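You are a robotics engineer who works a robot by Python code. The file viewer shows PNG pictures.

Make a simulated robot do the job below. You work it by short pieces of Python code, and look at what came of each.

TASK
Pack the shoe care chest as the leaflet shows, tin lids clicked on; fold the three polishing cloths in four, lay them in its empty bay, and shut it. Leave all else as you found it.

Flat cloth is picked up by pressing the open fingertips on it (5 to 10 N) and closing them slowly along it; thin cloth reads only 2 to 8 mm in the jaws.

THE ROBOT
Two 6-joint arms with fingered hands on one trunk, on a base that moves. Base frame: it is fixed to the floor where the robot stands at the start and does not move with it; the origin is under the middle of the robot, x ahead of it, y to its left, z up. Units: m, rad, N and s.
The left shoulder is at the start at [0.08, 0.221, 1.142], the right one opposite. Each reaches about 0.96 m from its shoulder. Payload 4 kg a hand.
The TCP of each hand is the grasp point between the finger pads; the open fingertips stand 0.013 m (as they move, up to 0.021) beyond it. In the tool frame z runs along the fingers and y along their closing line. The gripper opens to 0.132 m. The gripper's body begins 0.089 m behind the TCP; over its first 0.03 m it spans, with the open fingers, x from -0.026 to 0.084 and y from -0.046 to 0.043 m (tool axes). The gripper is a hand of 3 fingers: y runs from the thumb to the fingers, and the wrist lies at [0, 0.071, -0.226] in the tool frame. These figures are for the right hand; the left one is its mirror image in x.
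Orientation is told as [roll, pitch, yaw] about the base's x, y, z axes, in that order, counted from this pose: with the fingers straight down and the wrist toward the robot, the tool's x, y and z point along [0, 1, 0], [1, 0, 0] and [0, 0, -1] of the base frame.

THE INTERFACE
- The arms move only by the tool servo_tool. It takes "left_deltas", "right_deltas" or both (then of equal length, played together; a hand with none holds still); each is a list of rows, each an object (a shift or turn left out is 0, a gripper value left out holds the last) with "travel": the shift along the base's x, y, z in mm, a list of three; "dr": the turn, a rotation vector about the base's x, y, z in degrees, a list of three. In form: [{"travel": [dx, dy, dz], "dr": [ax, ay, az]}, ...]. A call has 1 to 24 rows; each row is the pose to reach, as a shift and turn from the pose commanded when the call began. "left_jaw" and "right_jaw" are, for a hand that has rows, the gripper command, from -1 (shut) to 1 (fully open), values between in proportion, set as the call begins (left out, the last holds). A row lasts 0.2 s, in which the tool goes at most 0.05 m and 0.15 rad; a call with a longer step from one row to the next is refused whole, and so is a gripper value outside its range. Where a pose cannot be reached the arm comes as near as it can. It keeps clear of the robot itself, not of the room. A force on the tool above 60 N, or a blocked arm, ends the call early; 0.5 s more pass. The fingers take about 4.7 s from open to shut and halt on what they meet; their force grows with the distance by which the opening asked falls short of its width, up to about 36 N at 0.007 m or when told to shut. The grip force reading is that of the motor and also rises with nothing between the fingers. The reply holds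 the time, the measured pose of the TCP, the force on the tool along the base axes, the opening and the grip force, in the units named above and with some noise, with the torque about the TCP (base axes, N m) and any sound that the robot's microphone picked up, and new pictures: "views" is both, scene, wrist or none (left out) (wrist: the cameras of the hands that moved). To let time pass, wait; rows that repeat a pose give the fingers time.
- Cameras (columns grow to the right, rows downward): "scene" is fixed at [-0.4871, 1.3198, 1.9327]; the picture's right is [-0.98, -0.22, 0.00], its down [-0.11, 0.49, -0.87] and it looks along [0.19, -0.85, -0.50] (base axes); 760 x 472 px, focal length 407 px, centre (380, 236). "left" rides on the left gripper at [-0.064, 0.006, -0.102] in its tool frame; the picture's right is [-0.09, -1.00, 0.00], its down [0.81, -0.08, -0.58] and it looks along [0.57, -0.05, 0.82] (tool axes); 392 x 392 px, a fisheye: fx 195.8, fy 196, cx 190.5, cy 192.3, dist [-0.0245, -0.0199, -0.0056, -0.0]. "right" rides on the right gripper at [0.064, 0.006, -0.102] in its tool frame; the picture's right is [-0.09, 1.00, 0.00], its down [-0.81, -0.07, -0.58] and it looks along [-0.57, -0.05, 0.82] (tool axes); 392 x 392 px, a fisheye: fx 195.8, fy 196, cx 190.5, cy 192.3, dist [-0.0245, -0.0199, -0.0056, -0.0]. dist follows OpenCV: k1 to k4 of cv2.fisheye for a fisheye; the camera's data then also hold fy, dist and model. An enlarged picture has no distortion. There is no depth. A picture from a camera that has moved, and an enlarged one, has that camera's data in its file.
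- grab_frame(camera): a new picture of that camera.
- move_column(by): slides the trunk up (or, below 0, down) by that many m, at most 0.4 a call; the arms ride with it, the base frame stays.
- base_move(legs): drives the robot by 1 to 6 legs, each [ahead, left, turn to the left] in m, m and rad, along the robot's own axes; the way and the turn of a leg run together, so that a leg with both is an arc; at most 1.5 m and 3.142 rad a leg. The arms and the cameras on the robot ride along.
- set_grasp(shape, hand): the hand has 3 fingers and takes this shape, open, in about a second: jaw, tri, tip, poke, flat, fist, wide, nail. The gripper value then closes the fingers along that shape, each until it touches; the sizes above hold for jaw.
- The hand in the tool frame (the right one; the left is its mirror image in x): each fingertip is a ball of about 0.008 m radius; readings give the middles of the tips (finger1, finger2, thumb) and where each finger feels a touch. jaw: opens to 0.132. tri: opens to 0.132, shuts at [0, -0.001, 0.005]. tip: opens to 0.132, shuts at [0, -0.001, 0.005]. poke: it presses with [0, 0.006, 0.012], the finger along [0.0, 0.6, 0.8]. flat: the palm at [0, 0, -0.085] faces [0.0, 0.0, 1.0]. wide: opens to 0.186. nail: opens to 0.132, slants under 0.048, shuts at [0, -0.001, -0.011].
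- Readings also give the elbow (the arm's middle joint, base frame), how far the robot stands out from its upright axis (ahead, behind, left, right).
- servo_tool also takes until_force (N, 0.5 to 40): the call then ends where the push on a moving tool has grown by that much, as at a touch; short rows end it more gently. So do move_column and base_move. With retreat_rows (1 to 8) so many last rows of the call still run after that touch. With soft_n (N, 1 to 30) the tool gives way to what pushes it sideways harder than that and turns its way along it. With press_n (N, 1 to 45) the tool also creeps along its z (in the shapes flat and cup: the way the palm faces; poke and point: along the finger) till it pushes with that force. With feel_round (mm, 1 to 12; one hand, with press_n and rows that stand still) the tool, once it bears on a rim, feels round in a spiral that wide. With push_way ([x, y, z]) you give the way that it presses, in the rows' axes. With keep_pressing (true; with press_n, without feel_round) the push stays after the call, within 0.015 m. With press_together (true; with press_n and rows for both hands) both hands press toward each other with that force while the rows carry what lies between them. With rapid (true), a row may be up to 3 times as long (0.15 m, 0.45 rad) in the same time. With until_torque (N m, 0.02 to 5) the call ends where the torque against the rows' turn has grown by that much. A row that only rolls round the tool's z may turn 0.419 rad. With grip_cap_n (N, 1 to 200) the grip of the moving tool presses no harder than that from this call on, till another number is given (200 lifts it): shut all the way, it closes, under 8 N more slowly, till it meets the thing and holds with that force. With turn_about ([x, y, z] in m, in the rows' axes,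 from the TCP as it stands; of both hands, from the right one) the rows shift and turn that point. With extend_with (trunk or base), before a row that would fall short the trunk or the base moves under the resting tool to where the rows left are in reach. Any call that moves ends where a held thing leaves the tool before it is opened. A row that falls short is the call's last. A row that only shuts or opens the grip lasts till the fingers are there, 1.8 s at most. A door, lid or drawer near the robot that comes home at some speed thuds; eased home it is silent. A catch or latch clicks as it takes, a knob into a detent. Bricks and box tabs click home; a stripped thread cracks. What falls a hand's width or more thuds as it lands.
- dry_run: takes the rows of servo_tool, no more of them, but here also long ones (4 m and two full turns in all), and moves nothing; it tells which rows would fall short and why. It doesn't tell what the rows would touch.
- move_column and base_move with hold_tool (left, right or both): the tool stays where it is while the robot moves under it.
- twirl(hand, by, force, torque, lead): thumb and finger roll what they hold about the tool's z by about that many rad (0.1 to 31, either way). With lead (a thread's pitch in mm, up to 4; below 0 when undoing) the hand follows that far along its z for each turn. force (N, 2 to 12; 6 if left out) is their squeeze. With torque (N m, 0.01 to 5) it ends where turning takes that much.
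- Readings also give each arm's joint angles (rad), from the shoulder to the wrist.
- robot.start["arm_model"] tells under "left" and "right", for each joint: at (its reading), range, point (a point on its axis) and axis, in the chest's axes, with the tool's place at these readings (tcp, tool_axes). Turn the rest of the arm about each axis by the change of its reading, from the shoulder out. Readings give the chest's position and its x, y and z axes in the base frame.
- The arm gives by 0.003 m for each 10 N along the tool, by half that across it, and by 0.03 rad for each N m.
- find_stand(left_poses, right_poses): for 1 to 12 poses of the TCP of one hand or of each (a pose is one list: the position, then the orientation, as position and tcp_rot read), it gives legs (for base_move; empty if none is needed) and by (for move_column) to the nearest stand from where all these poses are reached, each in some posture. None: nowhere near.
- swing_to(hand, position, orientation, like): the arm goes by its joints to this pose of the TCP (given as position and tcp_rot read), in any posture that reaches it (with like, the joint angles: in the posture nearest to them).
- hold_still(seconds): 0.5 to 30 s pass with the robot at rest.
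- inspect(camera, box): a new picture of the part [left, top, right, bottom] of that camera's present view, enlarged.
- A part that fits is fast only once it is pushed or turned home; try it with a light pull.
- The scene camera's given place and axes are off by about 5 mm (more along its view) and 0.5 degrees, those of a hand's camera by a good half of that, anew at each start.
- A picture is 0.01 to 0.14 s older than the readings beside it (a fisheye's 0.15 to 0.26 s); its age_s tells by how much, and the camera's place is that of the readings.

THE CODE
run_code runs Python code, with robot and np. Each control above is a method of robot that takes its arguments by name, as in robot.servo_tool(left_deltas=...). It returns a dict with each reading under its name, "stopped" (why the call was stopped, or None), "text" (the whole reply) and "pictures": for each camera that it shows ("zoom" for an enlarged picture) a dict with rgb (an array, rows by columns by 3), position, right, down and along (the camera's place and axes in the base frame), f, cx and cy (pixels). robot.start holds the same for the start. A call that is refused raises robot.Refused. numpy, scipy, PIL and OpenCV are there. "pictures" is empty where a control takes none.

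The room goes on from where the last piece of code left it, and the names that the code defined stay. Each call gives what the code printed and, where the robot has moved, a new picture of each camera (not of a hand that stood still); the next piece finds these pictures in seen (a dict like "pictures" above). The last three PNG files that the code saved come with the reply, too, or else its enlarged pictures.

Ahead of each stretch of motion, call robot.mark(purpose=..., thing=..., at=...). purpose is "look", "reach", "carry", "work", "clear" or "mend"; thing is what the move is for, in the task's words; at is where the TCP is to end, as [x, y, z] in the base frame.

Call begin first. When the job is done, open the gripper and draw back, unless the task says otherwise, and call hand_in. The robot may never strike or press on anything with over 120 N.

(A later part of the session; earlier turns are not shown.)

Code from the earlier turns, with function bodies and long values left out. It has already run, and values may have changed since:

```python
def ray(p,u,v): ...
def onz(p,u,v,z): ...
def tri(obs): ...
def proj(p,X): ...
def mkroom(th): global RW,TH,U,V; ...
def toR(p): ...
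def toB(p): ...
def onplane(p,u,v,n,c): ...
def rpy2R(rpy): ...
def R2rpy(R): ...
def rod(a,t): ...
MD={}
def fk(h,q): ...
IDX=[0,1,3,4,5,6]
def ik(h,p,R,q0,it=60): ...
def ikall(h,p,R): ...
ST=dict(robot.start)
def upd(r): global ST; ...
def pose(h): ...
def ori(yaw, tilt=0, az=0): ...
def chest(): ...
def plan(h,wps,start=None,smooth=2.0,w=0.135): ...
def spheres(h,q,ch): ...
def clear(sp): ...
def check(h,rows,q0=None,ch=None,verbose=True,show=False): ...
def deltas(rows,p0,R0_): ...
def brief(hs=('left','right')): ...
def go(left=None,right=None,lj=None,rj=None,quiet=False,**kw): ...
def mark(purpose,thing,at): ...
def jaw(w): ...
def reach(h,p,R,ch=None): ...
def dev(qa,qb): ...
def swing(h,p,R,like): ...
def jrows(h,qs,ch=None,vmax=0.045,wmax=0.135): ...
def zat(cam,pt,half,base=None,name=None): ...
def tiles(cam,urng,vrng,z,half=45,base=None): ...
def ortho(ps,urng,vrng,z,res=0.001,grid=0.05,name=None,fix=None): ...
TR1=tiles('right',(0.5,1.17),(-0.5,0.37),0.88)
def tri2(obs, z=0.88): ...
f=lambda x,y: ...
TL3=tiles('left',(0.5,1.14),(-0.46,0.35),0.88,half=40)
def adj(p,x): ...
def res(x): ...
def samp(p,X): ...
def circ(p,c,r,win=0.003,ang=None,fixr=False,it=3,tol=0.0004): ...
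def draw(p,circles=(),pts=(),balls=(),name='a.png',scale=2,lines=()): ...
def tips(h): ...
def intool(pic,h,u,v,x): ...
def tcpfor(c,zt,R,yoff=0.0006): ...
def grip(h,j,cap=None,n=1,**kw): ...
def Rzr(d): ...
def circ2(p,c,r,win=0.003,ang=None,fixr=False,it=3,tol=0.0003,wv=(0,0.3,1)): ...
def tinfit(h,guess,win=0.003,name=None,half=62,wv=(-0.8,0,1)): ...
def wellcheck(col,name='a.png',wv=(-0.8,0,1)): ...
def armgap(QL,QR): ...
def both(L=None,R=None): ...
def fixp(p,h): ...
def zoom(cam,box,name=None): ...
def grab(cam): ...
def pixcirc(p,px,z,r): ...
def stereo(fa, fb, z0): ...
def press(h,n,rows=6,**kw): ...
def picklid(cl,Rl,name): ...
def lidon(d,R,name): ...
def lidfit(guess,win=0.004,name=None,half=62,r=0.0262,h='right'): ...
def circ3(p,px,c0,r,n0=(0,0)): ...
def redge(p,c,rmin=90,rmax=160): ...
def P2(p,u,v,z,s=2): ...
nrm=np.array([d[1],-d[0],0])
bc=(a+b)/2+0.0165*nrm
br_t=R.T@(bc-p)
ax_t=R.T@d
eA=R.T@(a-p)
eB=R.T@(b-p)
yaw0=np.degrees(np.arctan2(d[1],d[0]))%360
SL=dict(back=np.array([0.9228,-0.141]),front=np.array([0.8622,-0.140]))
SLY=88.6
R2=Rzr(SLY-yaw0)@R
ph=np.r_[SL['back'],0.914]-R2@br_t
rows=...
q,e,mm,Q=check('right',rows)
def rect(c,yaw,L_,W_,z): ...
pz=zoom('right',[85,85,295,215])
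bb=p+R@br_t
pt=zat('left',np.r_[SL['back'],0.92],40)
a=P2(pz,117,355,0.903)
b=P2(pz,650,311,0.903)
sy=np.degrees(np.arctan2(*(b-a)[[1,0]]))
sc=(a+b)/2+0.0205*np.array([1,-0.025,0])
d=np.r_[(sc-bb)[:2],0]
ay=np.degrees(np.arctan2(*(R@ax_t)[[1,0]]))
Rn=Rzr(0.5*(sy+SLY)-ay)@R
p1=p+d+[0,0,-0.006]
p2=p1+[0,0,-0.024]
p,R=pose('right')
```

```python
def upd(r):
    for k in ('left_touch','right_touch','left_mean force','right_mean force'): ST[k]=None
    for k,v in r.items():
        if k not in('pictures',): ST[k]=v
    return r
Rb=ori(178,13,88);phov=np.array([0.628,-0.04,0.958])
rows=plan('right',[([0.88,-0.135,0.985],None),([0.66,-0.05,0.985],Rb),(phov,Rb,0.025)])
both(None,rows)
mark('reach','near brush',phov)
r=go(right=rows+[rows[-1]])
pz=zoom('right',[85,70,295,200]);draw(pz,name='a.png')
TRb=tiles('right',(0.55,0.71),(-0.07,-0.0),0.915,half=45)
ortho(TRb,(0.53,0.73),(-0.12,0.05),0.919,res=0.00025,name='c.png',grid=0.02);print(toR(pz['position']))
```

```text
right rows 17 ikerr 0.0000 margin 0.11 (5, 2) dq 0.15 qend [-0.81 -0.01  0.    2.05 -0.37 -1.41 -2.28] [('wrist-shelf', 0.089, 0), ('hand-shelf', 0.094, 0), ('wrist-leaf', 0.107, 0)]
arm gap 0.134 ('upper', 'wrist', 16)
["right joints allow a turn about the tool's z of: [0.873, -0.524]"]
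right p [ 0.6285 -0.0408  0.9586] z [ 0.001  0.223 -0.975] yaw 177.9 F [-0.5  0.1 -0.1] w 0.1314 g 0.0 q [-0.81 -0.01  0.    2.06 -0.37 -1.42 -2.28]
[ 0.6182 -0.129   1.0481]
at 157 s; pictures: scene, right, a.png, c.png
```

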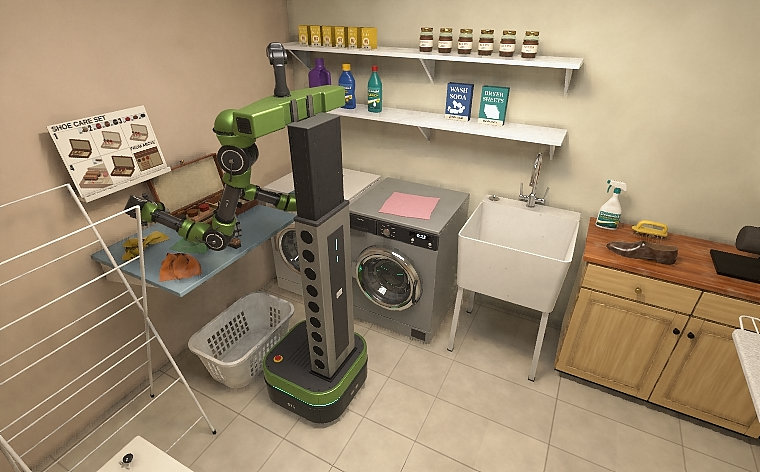

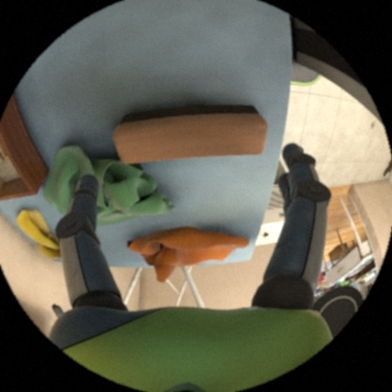

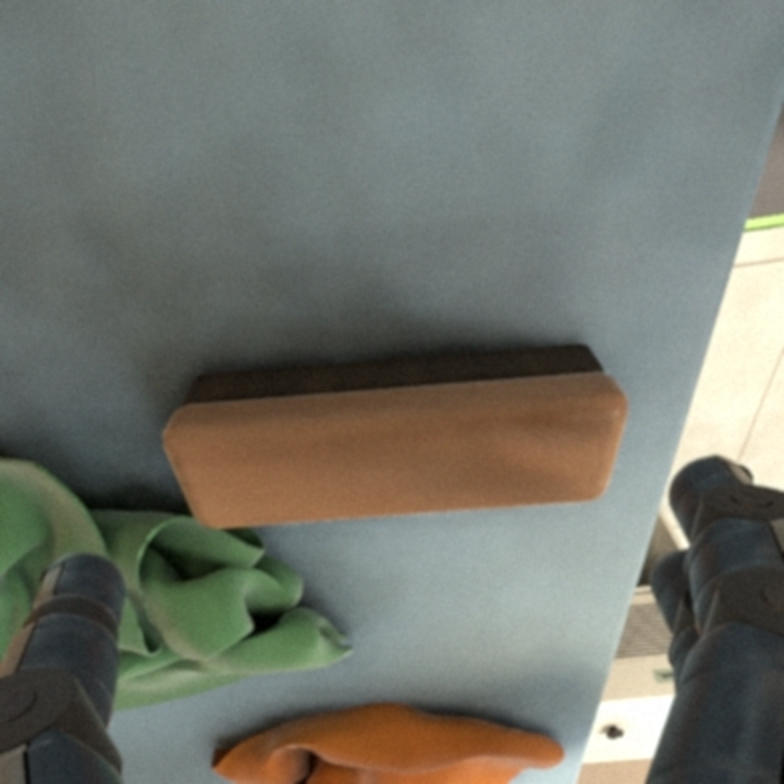

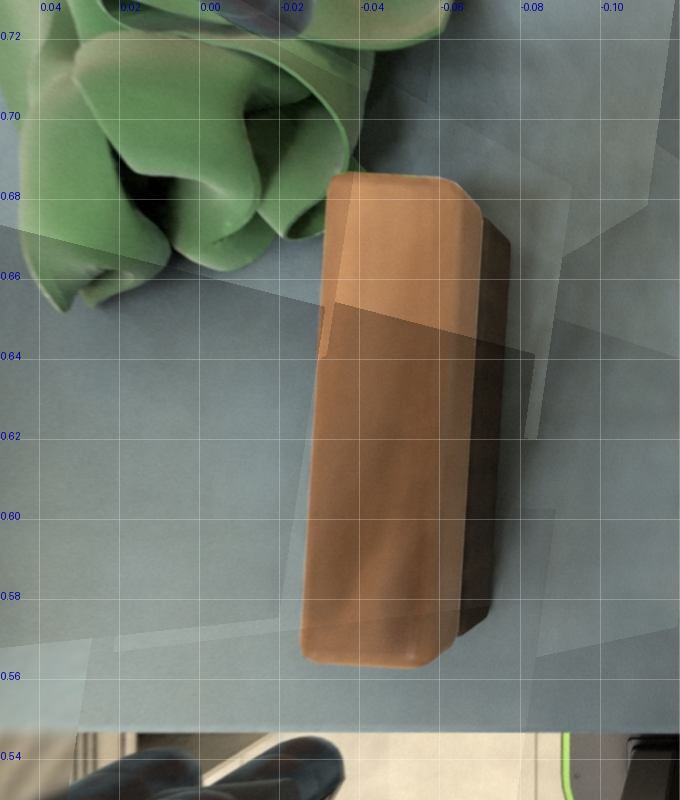

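```python
a=P2(pz,200,377,0.8805);b=P2(pz,582,344,0.8805);d=(b-a)/np.linalg.norm(b-a);bc=(a+b)/2+0.0165*np.array([d[1],-d[0],0]);yaw0=np.degrees(np.arctan2(d[1],d[0]))%360;print(bc,yaw0)
cc=0.5*(bc[:2]+np.array([0.6247,-0.045]));yb=0.5*(yaw0+176.8)
Rb=ori(yb,13,yb-90);pg=tcpfor(cc,0.9095,Rb,yoff=-0.0002)
mark('reach','near brush',pg)
r=go(right=plan('right',[(pg+[0,0,0.02],Rb,0.014),(pg,Rb,0.005)],smooth=1.0),until_force=4)
assert not r['stopped']
mark('work','grip the near brush',pg)
r=grip('right',-1,cap=14);print(ST['right_touch'])
pz=zoom('right',[60,90,330,270]);draw(pz,balls=tips('right'),name='c.png')
p,R=pose('right');br_t=R.T@(np.r_[cc,0.8805]-p);ax_t=R.T@d;eA=R.T@(a-p);eB=R.T@(b-p)
R2=Rzr(SLY-yb)@R
ph=np.r_[SL['front'],0.914]-R2@br_t
rows=plan('right',[(p+[0,0,0.05],R,0.03),([0.73,-0.09,0.975],Rzr((SLY-yb)*0.55)@R),([ph[0],ph[1],0.973],R2,0.035),(ph,R2,0.012)])
q,e,mm,Q=check('right',rows);both(None,rows)
assert e<1e-3 and ST['right_gripper_force']>10 and ST['right_width']>0.12
mark('carry','near brush to the front slot',ph)
r=go(right=rows+[rows[-1]])
p,R=pose('right');pz=zoom('right',[85,85,295,215]);bb=p+R@br_t
draw(pz,lines=rect(SL['front'],SLY,0.133,0.041,0.903)+[(p+R@eA,p+R@eB)],name='a.png')
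pt=zat('left',np.r_[SL['front'],0.92],40);draw(pt,name='b.png');print(bb)
```

```text
[ 0.6254 -0.0417  0.8805] 176.86344932911027
["right joints allow a turn about the tool's z of: [1.047, -0.524]"]
right p [ 0.6241 -0.044   0.9145] z [ 0.01   0.227 -0.974] yaw 176.9 F [ 0.3 -0.1  1.7] w 0.1309 g 0.0 q [-0.81 -0.06  0.    1.98 -0.4  -1.3  -2.21]
None [] t 160.5 tips [[0.0124, 0.0717, 0.0068], [-0.0118, 0.0705, 0.0049], [0.0002, -0.0737, 0.0038]]
right p [ 0.6239 -0.0441  0.9148] z [ 0.012  0.227 -0.974] yaw 176.9 F [-0.4 -0.6  2.6] w 0.1291 g 14.6 q [-0.82 -0.06  0.    1.98 -0.4  -1.3  -2.21]
[[0.012, 0.0653, -0.0075], [-0.0112, 0.0657, -0.0011], [0.0005, -0.0647, -0.0051]]
right rows 18 ikerr 0.0000 margin 0.07 (5, 14) dq 0.12 qend [-0.51  0.56  0.    1.23 -0.75 -1.9  -1.17] [('hand-chest', 0.095, 17), ('hand-table', 0.109, 0), ('wrist-shelf', 0.137, 16)]
right rows 18 ikerr 0.0000 margin 0.07 (5, 14) dq 0.12 qend [-0.51  0.56  0.    1.23 -0.75 -1.9  -1.17] [('hand-chest', 0.095, 17), ('hand-table', 0.109, 0), ('wrist-shelf', 0.137, 16)]
arm gap 0.130 ('fing', 'wrist', 17)
["right joints allow a turn about the tool's z of: [0.175, -1.745]"]
right p [ 0.8584 -0.1391  0.9472] z [ 0.228 -0.009 -0.974] yaw 88.3 F [-1.  -0.1 -1.3] w 0.1288 g 14.0 q [-0.51  0.55  0.    1.24 -0.75 -1.91 -1.16]
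[ 0.8593 -0.1402  0.9129]
at 165 s; pictures: scene, right, c.png, a.png, b.png
```

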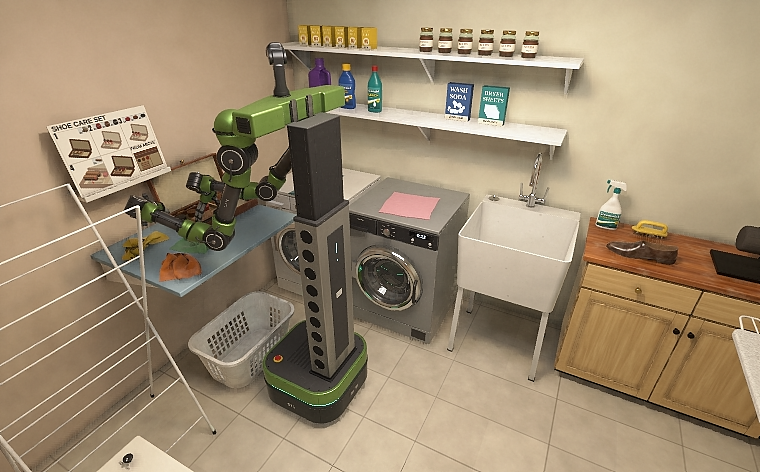

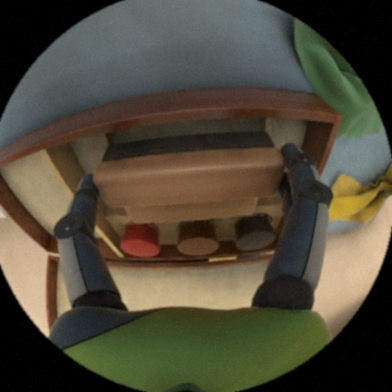

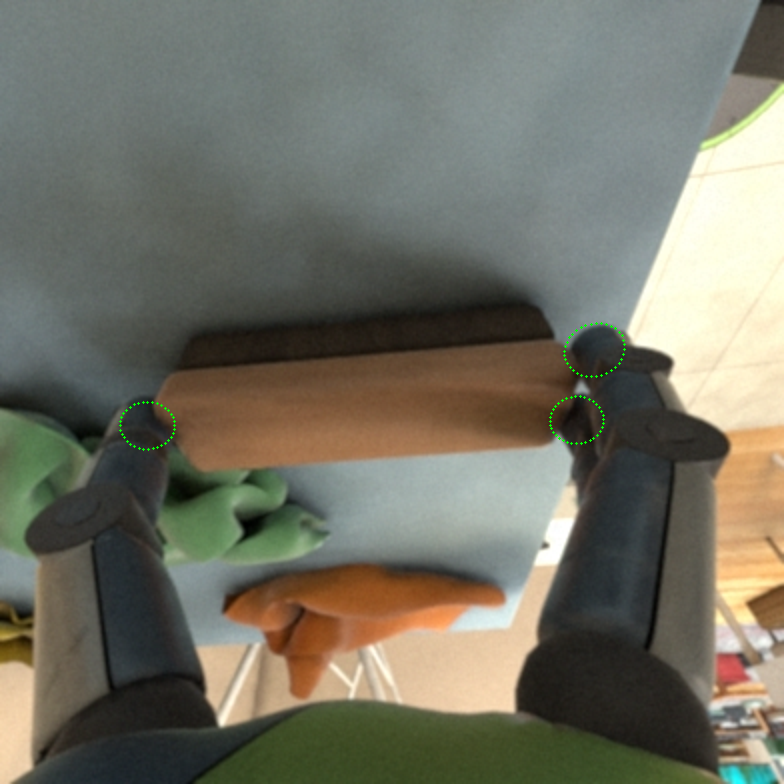

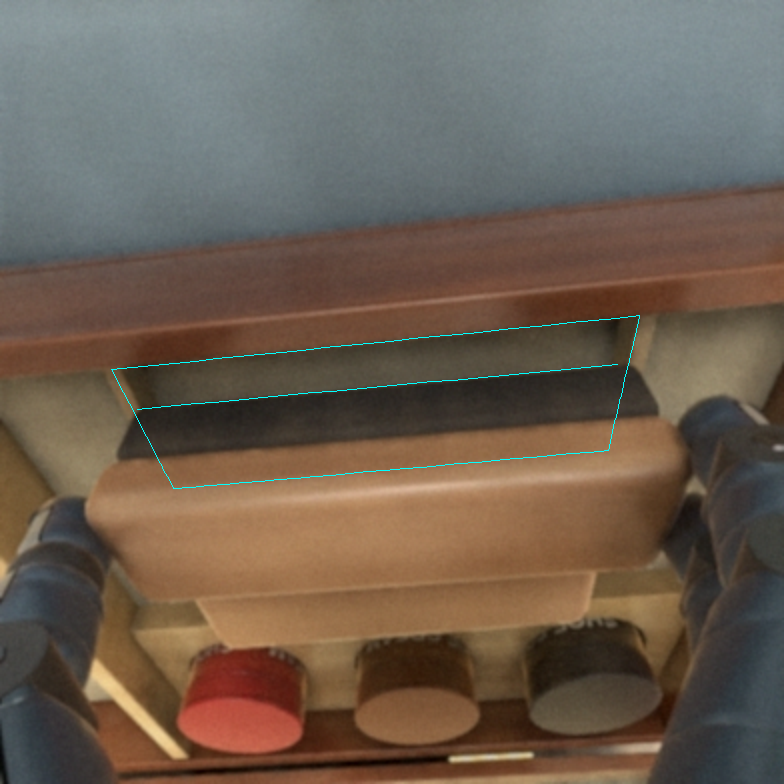

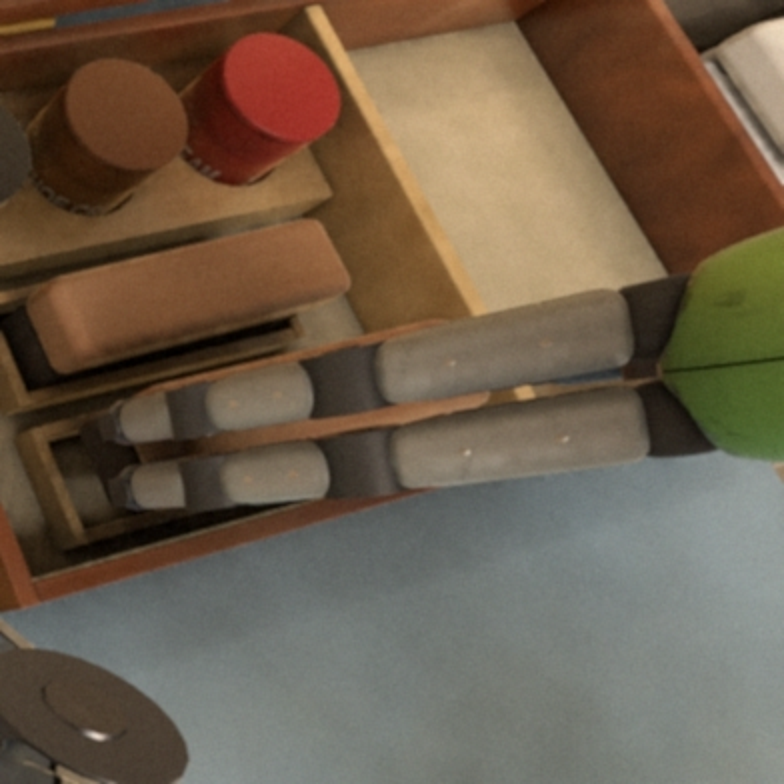

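```python
p,R=pose('right');e=p+R@(eA+eB)/2;print(e,SL['front'])
d=np.array([SL['front'][0]-0.0165-e[0],-0.0005,0]);print(d)
p1=p+d+[0,0,-0.005];p2=p1+[0,0,-0.024]
mark('carry','near brush into the front slot',p2)
r=go(right=plan('right',[(p1,R,0.004),(p2,R,0.005)],smooth=1.0),until_force=4)
p,R=pose('right');zb_=(p+R@br_t)[2];print('brush bottom',zb_)
assert zb_<0.893
mark('clear','brush in the front slot',p+[0,0,0.04])
r=grip('right',1)
p,R=pose('right')
r=go(right=plan('right',[(p+[0,0,0.018],R,0.006),(p+[0,0,0.042],R,0.014)],smooth=1.0));print(ST['right_touch'])
zoom('right',[85,85,295,215],'a.png');zat('left',np.r_[SL['back'],0.92],45,name='b.png');
TG=tiles('left',(0.62,0.9),(-0.08,0.16),0.89,half=45);ortho(TG,(0.60,0.90),(-0.10,0.20),0.89,res=0.0004,name='c.png',grid=0.02);
```

```text
[ 0.8444 -0.14    0.9129] [ 0.8586 -0.1406]
[-0.0024 -0.0005  0.    ]
STOPPED: stopped in row 8 (right hand): the force on the tool changed by as much as was asked; the commanded pose now lies on the row's line, as far along as the tool got
["right joints allow a turn about the tool's z of: [0.349, -1.745]", "stopped in row 8 (right hand): the force on the tool changed by as much as was asked; the commanded pose now lies on the row's line, as far along as the tool got"]
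right p [ 0.8562 -0.1395  0.9249] z [ 0.228 -0.009 -0.974] yaw 88.3 F [-0.8  0.2 -0.5] w 0.1286 g 13.3 q [-0.51  0.54  0.    1.2  -0.74 -1.87 -1.12]
brush bottom 0.8906030781225471
None [] t 167.3 tips [[0.012, 0.0736, 0.0047], [-0.0127, 0.0736, 0.0049], [-0.0002, -0.0761, 0.0023]]
right p [ 0.8563 -0.1399  0.9248] z [ 0.228 -0.007 -0.974] yaw 88.3 F [-0.4 -0.3 -0.5] w 0.1304 g 0.1 q [-0.51  0.54  0.    1.2  -0.74 -1.87 -1.12]
["right joints allow a turn about the tool's z of: [0.0, -1.745]"]
right p [ 0.8558 -0.14    0.9666] z [ 0.228 -0.009 -0.974] yaw 88.3 F [-0.9  0.5 -0.8] w 0.1317 g 0.0 q [-0.51  0.55  0.    1.3  -0.77 -1.96 -1.21]
None
at 169 s; pictures: scene, right, a.png, b.png, c.png
```

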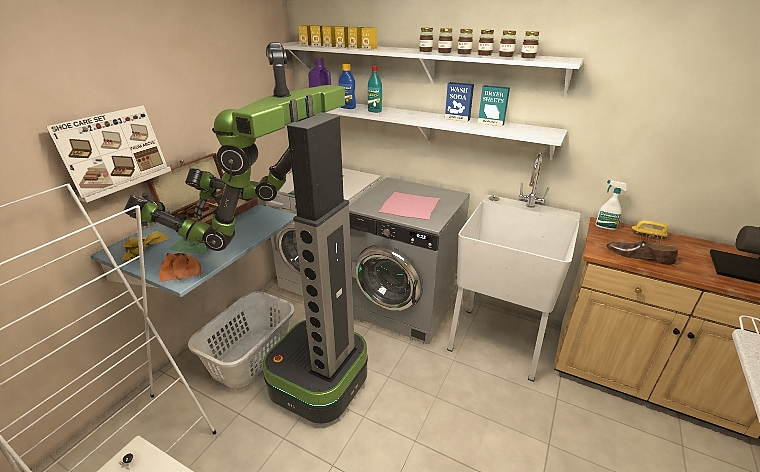

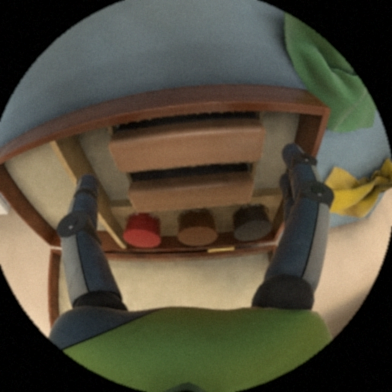

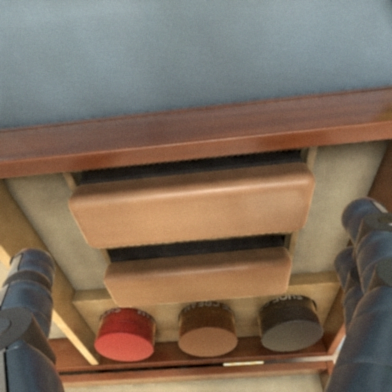

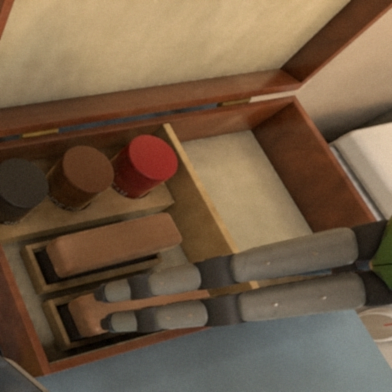

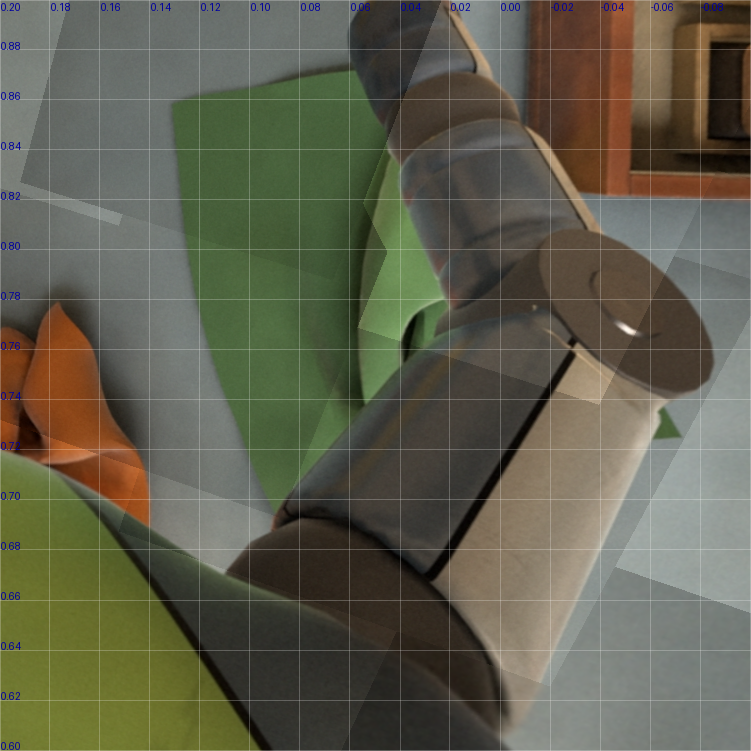

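```python
ortho(TL3,(0.62,0.90),(-0.10,0.18),0.885,res=0.0003,name='a.png',grid=0.02);ortho(TR1,(0.62,0.90),(-0.10,0.18),0.885,res=0.0003,name='b.png',grid=0.02)
ortho(TL3,(0.52,0.82),(0.10,0.36),0.885,res=0.0003,name='c.png',grid=0.02);
```

```text
at 169 s; pictures: a.png, b.png, c.png
```

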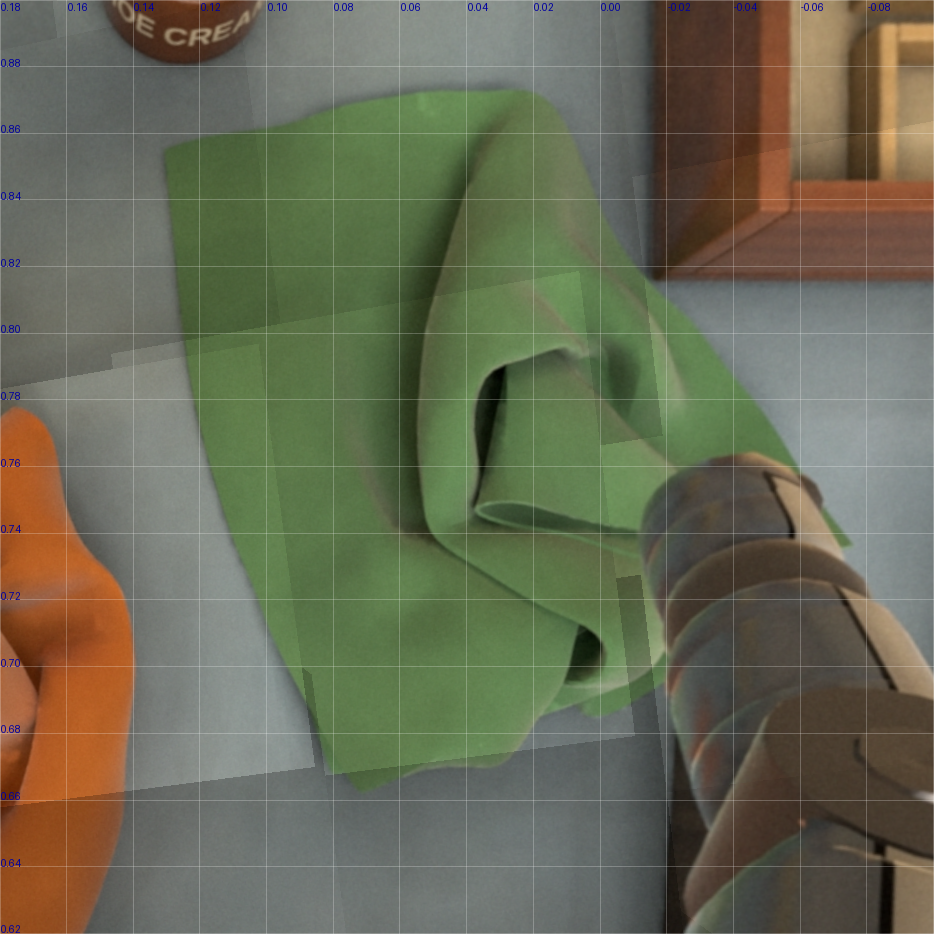

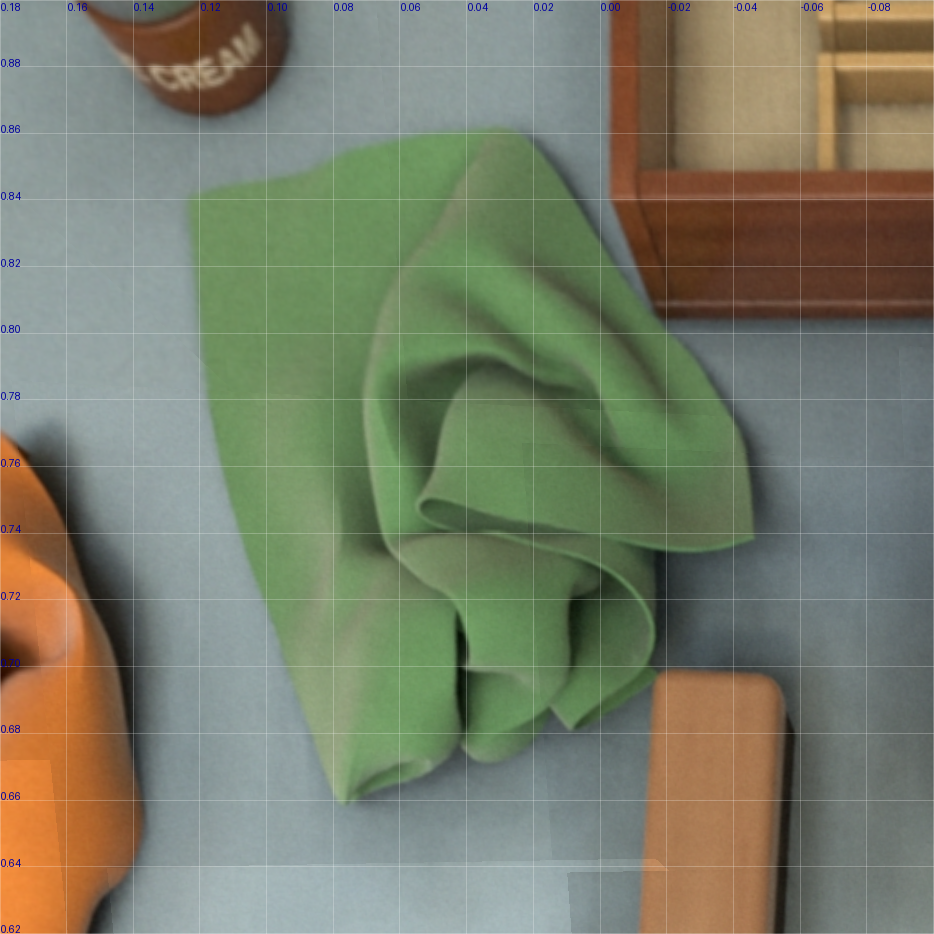

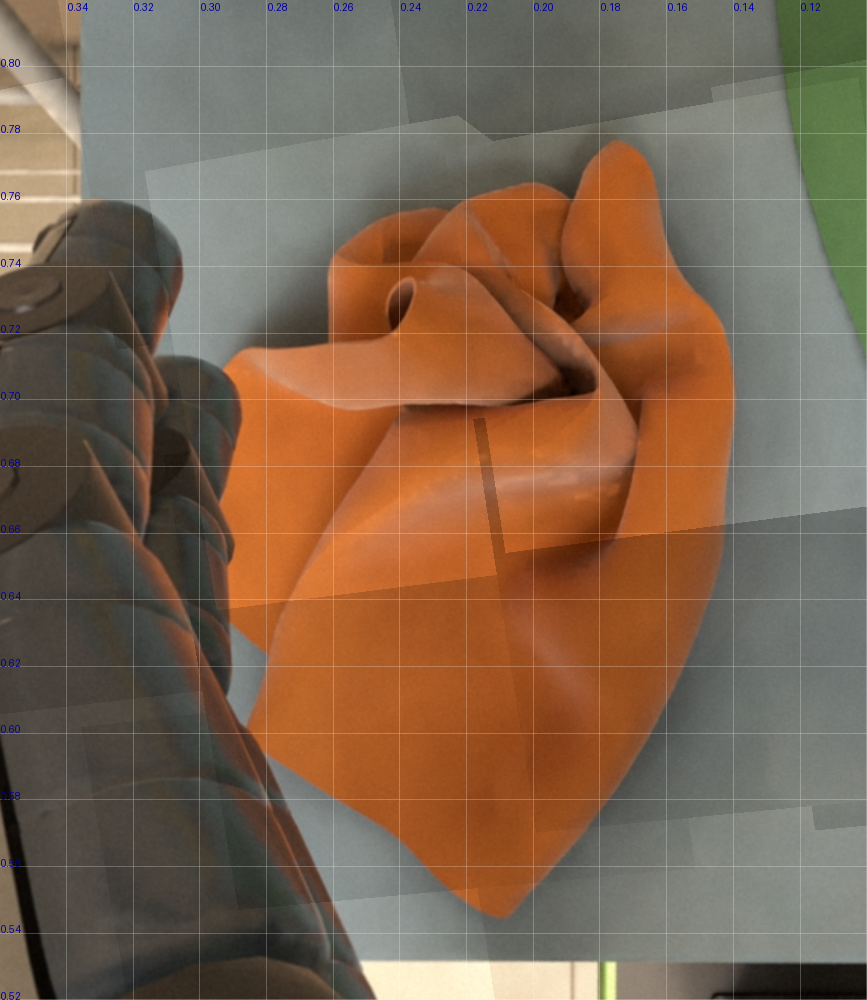

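```python
def marg(h,p,R,ch):
    c,C=ch;best=-1;qb=None
    s=1 if h=='left' else -1
    for q0 in ([0,0.3,0,1.5,0.8,-1.5,1.0],[0,0.3,0,1.5,0.3,-1.3,2.5],[0,0.3,0,1.5,0,-1.5,0],[0,0.3,0,1.5,-0.6,-1.5,-1.5]):
        q,e=ik(h,C.T@(np.array(p)-c),C.T@R,q0,40)
        if e<1e-3 and q[5]<0:
            m=np.minimum(q-MD[h]['rng'][:,0],MD[h]['rng'][:,1]-q)[IDX].min()
            if m>best:best,qb=m,q
    return best,qb
for zc_ in (1.45,1.52,1.58):
    ch=(np.array([0.232,-0.127,zc_]),np.eye(3));print('trunk',zc_)
    for name,p in (('high',[0.79,-0.24,1.17]),('near',[0.61,-0.24,1.0]),('end',[0.745,-0.24,0.895])):
        s=''
        for yaw in (-45,-70,-95,-120):
            s+=' | %d:'%yaw
            for tilt in (0,15,30,45,60):
                s+=' %4.2f'%marg('right',p,ori(yaw,tilt,max(0,(yaw+90)*0.5)),ch)[0]
        print(' ',name,s.replace('-1.00','  - '))
    print('  A',[round(float(marg('left',[0.834,0.10,0.893],ori(y,t,y-90),ch)[0]),2) for y,t in((54,10),(54,20),(75,10),(75,20),(100,10))],
      'bay',[round(float(marg('right',[u,-0.35,0.91],ori(y,t,0),ch)[0]),2) for u,y,t in((0.93,-90,10),(0.93,-90,25),(0.99,-160,15),(0.87,-160,0))],
      'yellow',[round(float(marg('left',[0.96,0.08,0.893],ori(y,t,y-90),ch)[0]),2) for y,t in((135,0),(135,15),(170,0))])
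```

```text
trunk 1.45
  high  | -45:   -    -    -    -  0.15 | -70:   -    -    -  0.16 0.21 | -95:   -  0.00 0.19 0.20 0.17 | -120: 0.03 0.20 0.24 0.17 0.18
  near  | -45:   -    -  0.02 0.18 0.23 | -70:   -  0.07 0.15 0.15 0.23 | -95: 0.13 0.18 0.12 0.15 0.25 | -120: 0.23 0.14 0.12 0.19 0.32
  end  | -45:   -  0.04 0.24 0.46 0.66 | -70: 0.12 0.30 0.52 0.71 0.76 | -95: 0.38 0.59 0.68 0.69 0.78 | -120: 0.63 0.71 0.67 0.72 0.78
  A [0.01, 0.07, 0.2, 0.29, 0.47] bay [0.47, 0.61, 0.48, 0.3] yellow [0.79, 0.86, 0.08]
trunk 1.52
  high  | -45:   -    -    -  0.04 0.28 | -70:   -    -  0.08 0.32 0.33 | -95:   -  0.14 0.36 0.30 0.30 | -120: 0.18 0.38 0.33 0.29 0.33
  near  | -45:   -    -  0.19 0.37 0.44 | -70: 0.03 0.24 0.33 0.35 0.44 | -95: 0.30 0.34 0.31 0.36 0.43 | -120: 0.39 0.31 0.32 0.41 0.27
  end  | -45: 0.07 0.21 0.40 0.60 0.78 | -70: 0.28 0.45 0.67 0.91 0.90 | -95: 0.54 0.75 0.90 0.90 0.86 | -120: 0.80 0.91 0.89 0.87 0.66
  A [0.2, 0.24, 0.37, 0.44, 0.63] bay [0.61, 0.77, 0.69, 0.37] yellow [-1.0, 0.73, 0.15]
trunk 1.58
  high  | -45:   -    -    -  0.16 0.40 | -70:   -  0.01 0.21 0.46 0.46 | -95: 0.11 0.27 0.47 0.42 0.44 | -120: 0.31 0.52 0.43 0.41 0.48
  near  | -45:   -  0.10 0.33 0.55 0.59 | -70: 0.16 0.38 0.51 0.54 0.52 | -95: 0.44 0.51 0.49 0.53 0.49 | -120: 0.54 0.48 0.51 0.50 0.04
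  end  | -45: 0.24 0.36 0.54 0.73 0.89 | -70: 0.43 0.59 0.80 1.01 0.98 | -95: 0.68 0.88 1.04 0.96 0.95 | -120: 0.95 1.10 0.99 0.94 0.42
  A [0.44, 0.43, 0.54, 0.6, 0.78] bay [-1.0, 0.57, -1.0, 0.46] yellow [-1.0, -1.0, -1.0]
at 169 s; pictures: none, as the robot has not moved
```

```python
mark('reach','green cloth',[0.71,-0.085,0.96])
r=upd(robot.move_column(by=0.08));print(r['stopped'],chest()[0]);CH=chest()
RB=ori(-128,28,52);pB=np.array([0.712,-0.08,0.955])
m,q1=marg('right',pB,RB,CH);print(m,q1)
q0=np.array(ST['right_joint angles']);qm=(q0+q1)/2+np.array([0.25,-0.2,0,0.15,0,0,0])
Rr,Q=jrows('right',[q0,qm,q1],wmax=0.14);print(np.array([x[0] for x in Rr[::3]]))
Lr=plan('left',[([0.85,0.135,0.99],ori(62,22,-28),0.03)])
g=both(Lr,Rr)
assert g>0.03
r=go(left=Lr,right=Rr+[Rr[-1]],rj=jaw(0.034),lj=jaw(0.04))
pa=zat('right',[0.745,-0.035,0.9],55,name='a.png');pb=zat('left',[0.745,-0.035,0.9],35,name='b.png');pc=zat('scene',[0.75,-0.0,0.9],22,name='c.png')
```

```text
None [ 0.2327 -0.1233  1.5116]
0.7385474205404527 [-0.416  -0.1445  0.      1.7843  0.7988 -0.6617  2.2634]
[[ 0.8584 -0.1419  1.0409]
 [ 0.8776 -0.1579  1.0094]
 [ 0.8845 -0.1807  0.9929]
 [ 0.8797 -0.211   0.9835]
 [ 0.8641 -0.2442  0.9757]
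 [ 0.8449 -0.2586  0.9693]
 [ 0.8268 -0.2441  0.9623]
 [ 0.8047 -0.2143  0.9527]
 [ 0.7774 -0.1772  0.944 ]
 [ 0.7472 -0.1338  0.9423]
 [ 0.7169 -0.0876  0.9521]]
left rows 7 ikerr 0.0000 margin 0.07 (5, 6) dq 0.09 qend [ 0.28  0.38  0.    1.36  0.79 -1.93  0.89] [('wrist-rack1', 0.111, 6), ('fore-rack2', 0.113, 0), ('hand-shelf', 0.119, 4)]
right rows 32 ikerr 0.0000 margin 0.08 (5, 0) dq 0.13 qend [-0.42 -0.14  0.    1.78  0.8  -0.66  2.26] [('hand-chest', 0.082, 12), ('hand-table', 0.107, 16), ('hand-shelf', 0.143, 0)]
arm gap 0.144 ('fing', 'wrist', 0)
["left joints allow a turn about the tool's z of: [0.175, -2.094]", "right joints allow a turn about the tool's z of: [0.349, -2.443]"]
left p [0.8491 0.1345 0.991 ] z [ 0.328 -0.174 -0.929] yaw 62.0 F [0.2 1.3 0.4] w 0.0389 g 0.0 q [ 0.28  0.38  0.    1.38  0.79 -1.94  0.89]
right p [ 0.7118 -0.0802  0.9558] z [ 0.289  0.368 -0.884] yaw -127.9 F [-1.7 -1.  -0.5] w 0.0338 g 0.0 q [-0.42 -0.15  0.    1.79  0.78 -0.66  2.28]
at 178 s; pictures: scene, right, left, a.png, b.png, c.png
```

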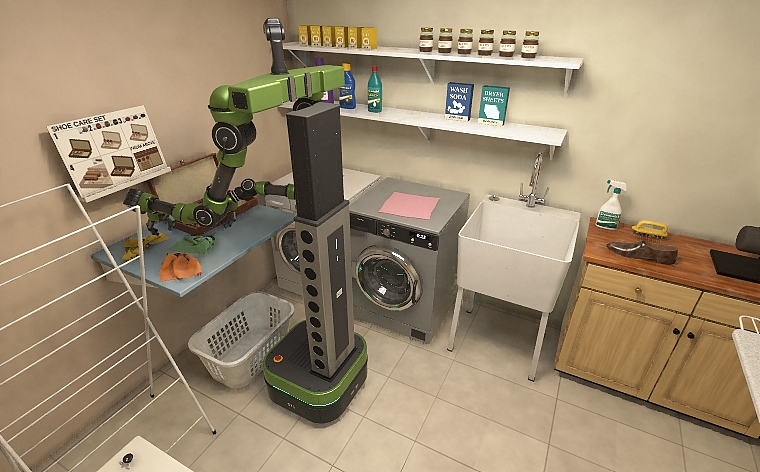

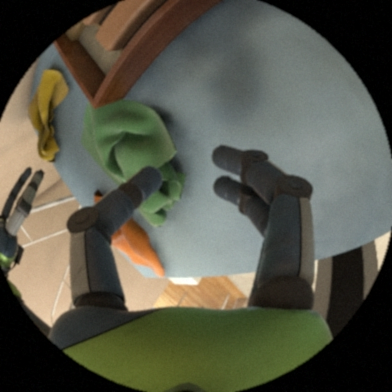

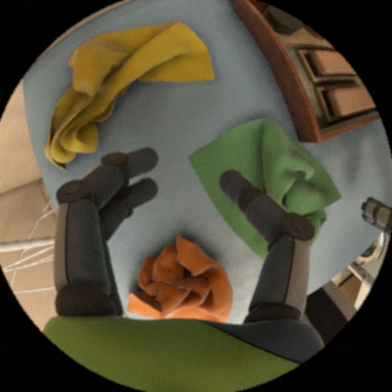

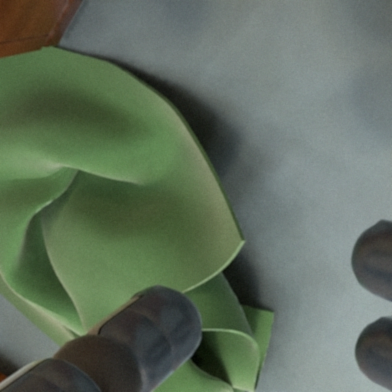

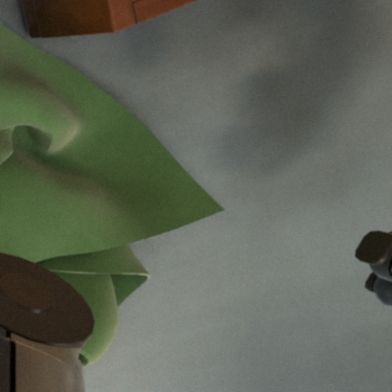

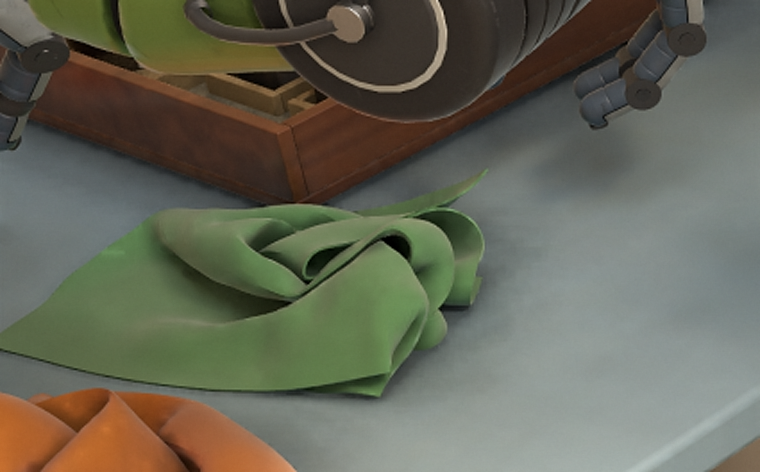

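```python
def T3(*obs):
    x,e=tri(list(obs));return toR(x),e
B,e=T3((pa,244,240),(pb,224,209));print(B,e,T3((pa,244,240),(pb,224,209),(pc,488,170)))
print('C',T3((pa,273,312),(pb,149,275)))
def edge3(pA,ptsA,pB,ptsB):
    # match a polyline in A to a polyline in B
    ptsB=np.array(ptsB,float);Bd=np.concatenate([np.linspace(a,b,30) for a,b in zip(ptsB[:-1],ptsB[1:])]);out=[]
    for u,v in ptsA:
        best=min(((tri([(pA,u,v),(pB,x,y)])) for x,y in Bd),key=lambda t:t[1][0]+(1 if not 0.87<t[0][2]<1.4 else 0));out.append(np.r_[toR(best[0]),best[1][0]])
    return np.array(out)
print(edge3(pa,[(225,197),(200,148),(165,97),(115,65)],pb,[(224,209),(180,160),(140,115),(90,85),(35,40),(0,22)]))
print(edge3(pa,[(225,268),(190,290)],pb,[(224,209),(170,231),(100,250),(40,260)]))
pA=zat('left',[0.85,0.12,0.882],50);draw(pA,pts=[[0.857,0.131,0.882]],name='a.png')
```

```text
[ 0.7341 -0.0522  0.913 ] [0.0005, 0.0005] (array([ 0.7339, -0.0524,  0.9129]), [0.0005, 0.0005, 0.0003])
C (array([ 0.7083, -0.029 ,  0.8981]), [0.0011, 0.0011])
[[ 0.7469 -0.0506  0.9062  0.0001]
 [ 0.7636 -0.0476  0.8977  0.    ]
 [ 0.7846 -0.0406  0.8871  0.    ]
 [ 0.8056 -0.0279  0.8818  0.0001]]
[[ 0.7309 -0.0345  0.9082  0.    ]
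 [ 0.7326 -0.0135  0.9067  0.    ]]
at 178 s; pictures: a.png
```

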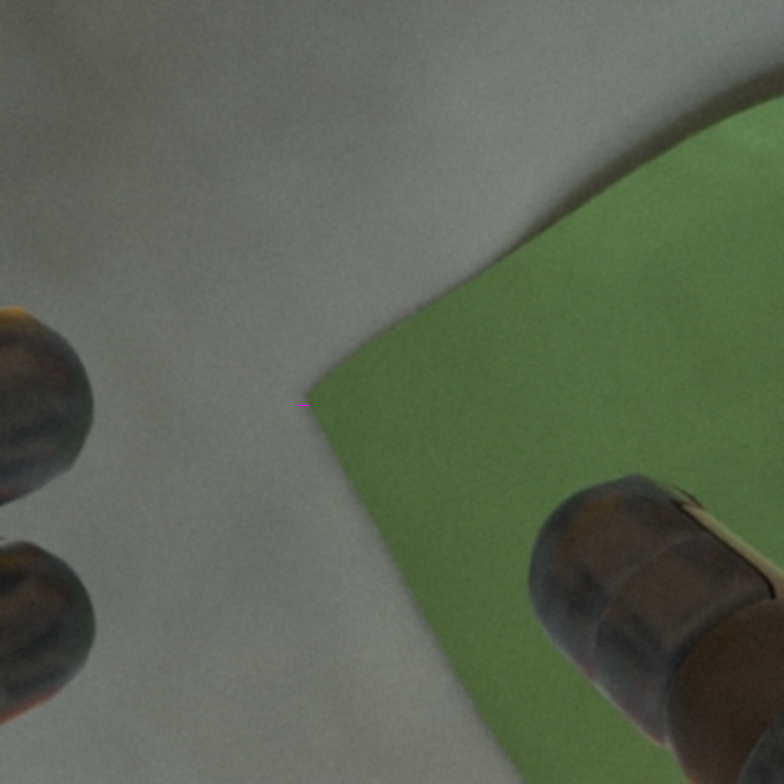

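```python
RB=ori(-126,35,54);G=np.array([0.7475,-0.0335,0.9045]);pg=G-RB@np.array([0,0,0.0045])
pre=pg-RB[:,2]*0.035+RB[:,1]*0.006
rows=plan('right',[(pre,RB,0.015),(pg,RB,0.008)],smooth=1.5);both(None,rows)
mark('reach','green cloth, raised corner',pg)
r=go(right=rows,rj=jaw(0.029),until_force=4)
zoom('right',[130,110,250,230],'a.png')
mark('work','pinch the green cloth corner',pg)
r=grip('right',-1,cap=30,n=2);print(ST['right_touch'])
zoom('right',[130,110,250,230],'b.png');pc=zat('scene',[0.75,-0.0,0.9],22,name='c.png')
```

```text
right rows 9 ikerr 0.0000 margin 0.77 (6, 0) dq 0.13 qend [-0.45 -0.02  0.    1.45  1.27 -0.5   1.77] [('hand-chest', 0.063, 8), ('hand-table', 0.086, 8), ('wrist-table', 0.097, 8)]
arm gap 0.151 ('fing', 'fing', 8)
["right joints allow a turn about the tool's z of: [0.175, -5.585]"]
right p [ 0.7459 -0.0359  0.9081] z [ 0.335  0.461 -0.822] yaw -126.0 F [-2.8 -1.2 -0.5] w 0.0286 g 0.1 q [-0.46 -0.03  0.    1.47  1.25 -0.5   1.79]
None [] t 184.1 tips [[0.0116, 0.0024, 0.0057], [-0.0119, 0.0021, 0.0059], [-0.0005, -0.0058, 0.0035]]
right p [ 0.7458 -0.036   0.9081] z [ 0.335  0.461 -0.822] yaw -126.0 F [-2.7 -1.1 -0.2] w 0.0 g 30.1 q [-0.45 -0.03  0.    1.47  1.25 -0.5   1.79]
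None
at 184 s; pictures: scene, right, a.png, b.png, c.png
```

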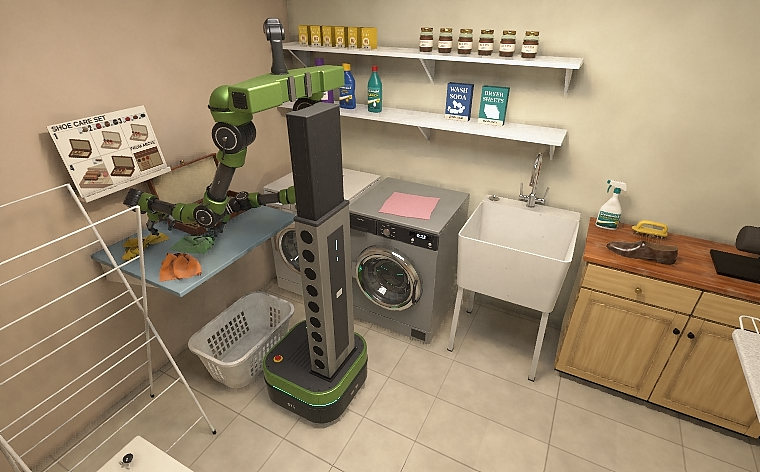

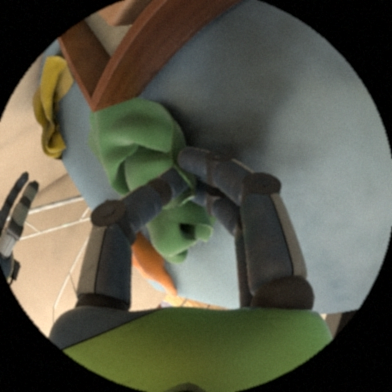

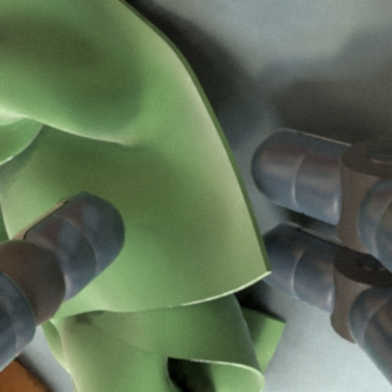

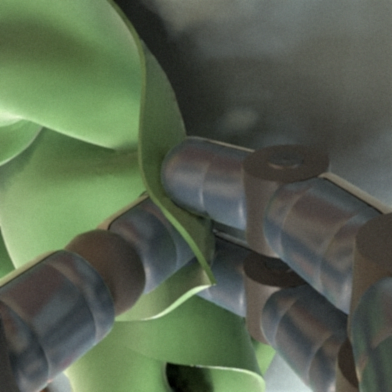

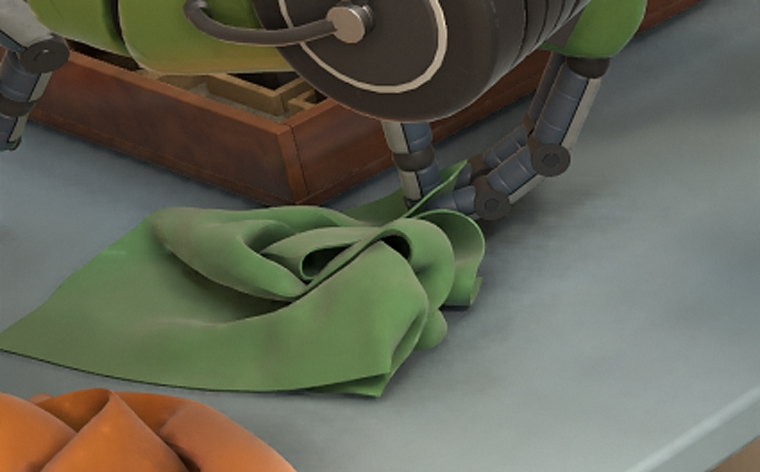

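```python
p1=np.array([0.752,-0.105,0.95]);R1=ori(-105,22,25)
rows=plan('right',[(p1,R1,0.02)]);both(None,rows)
mark('work','spread the green cloth',p1)
r=go(right=rows+[rows[-1]])
TG=tiles('left',(0.62,0.9),(-0.15,0.16),0.89,half=55);ortho(TG,(0.60,0.92),(-0.16,0.20),0.883,res=0.0004,name='a.png',grid=0.02);pc=zat('scene',[0.75,-0.0,0.9],26,name='c.png')
```

```text
right rows 6 ikerr 0.0000 margin 0.86 (3, 5) dq 0.15 qend [-0.37 -0.01  0.    1.71  0.7  -0.97  1.91] [('hand-chest', 0.066, 0), ('hand-table', 0.09, 0), ('wrist-table', 0.105, 0)]
arm gap 0.153 ('fing', 'fing', 0)
["right joints allow a turn about the tool's z of: [0.698, -1.745]"]
right p [ 0.7522 -0.1047  0.9501] z [ 0.34   0.163 -0.926] yaw -102.9 F [-1.6  0.1 -1.1] w 0.0 g 30.4 q [-0.38 -0.02  0.    1.72  0.71 -0.97  1.91]
at 186 s; pictures: scene, right, a.png, c.png
```

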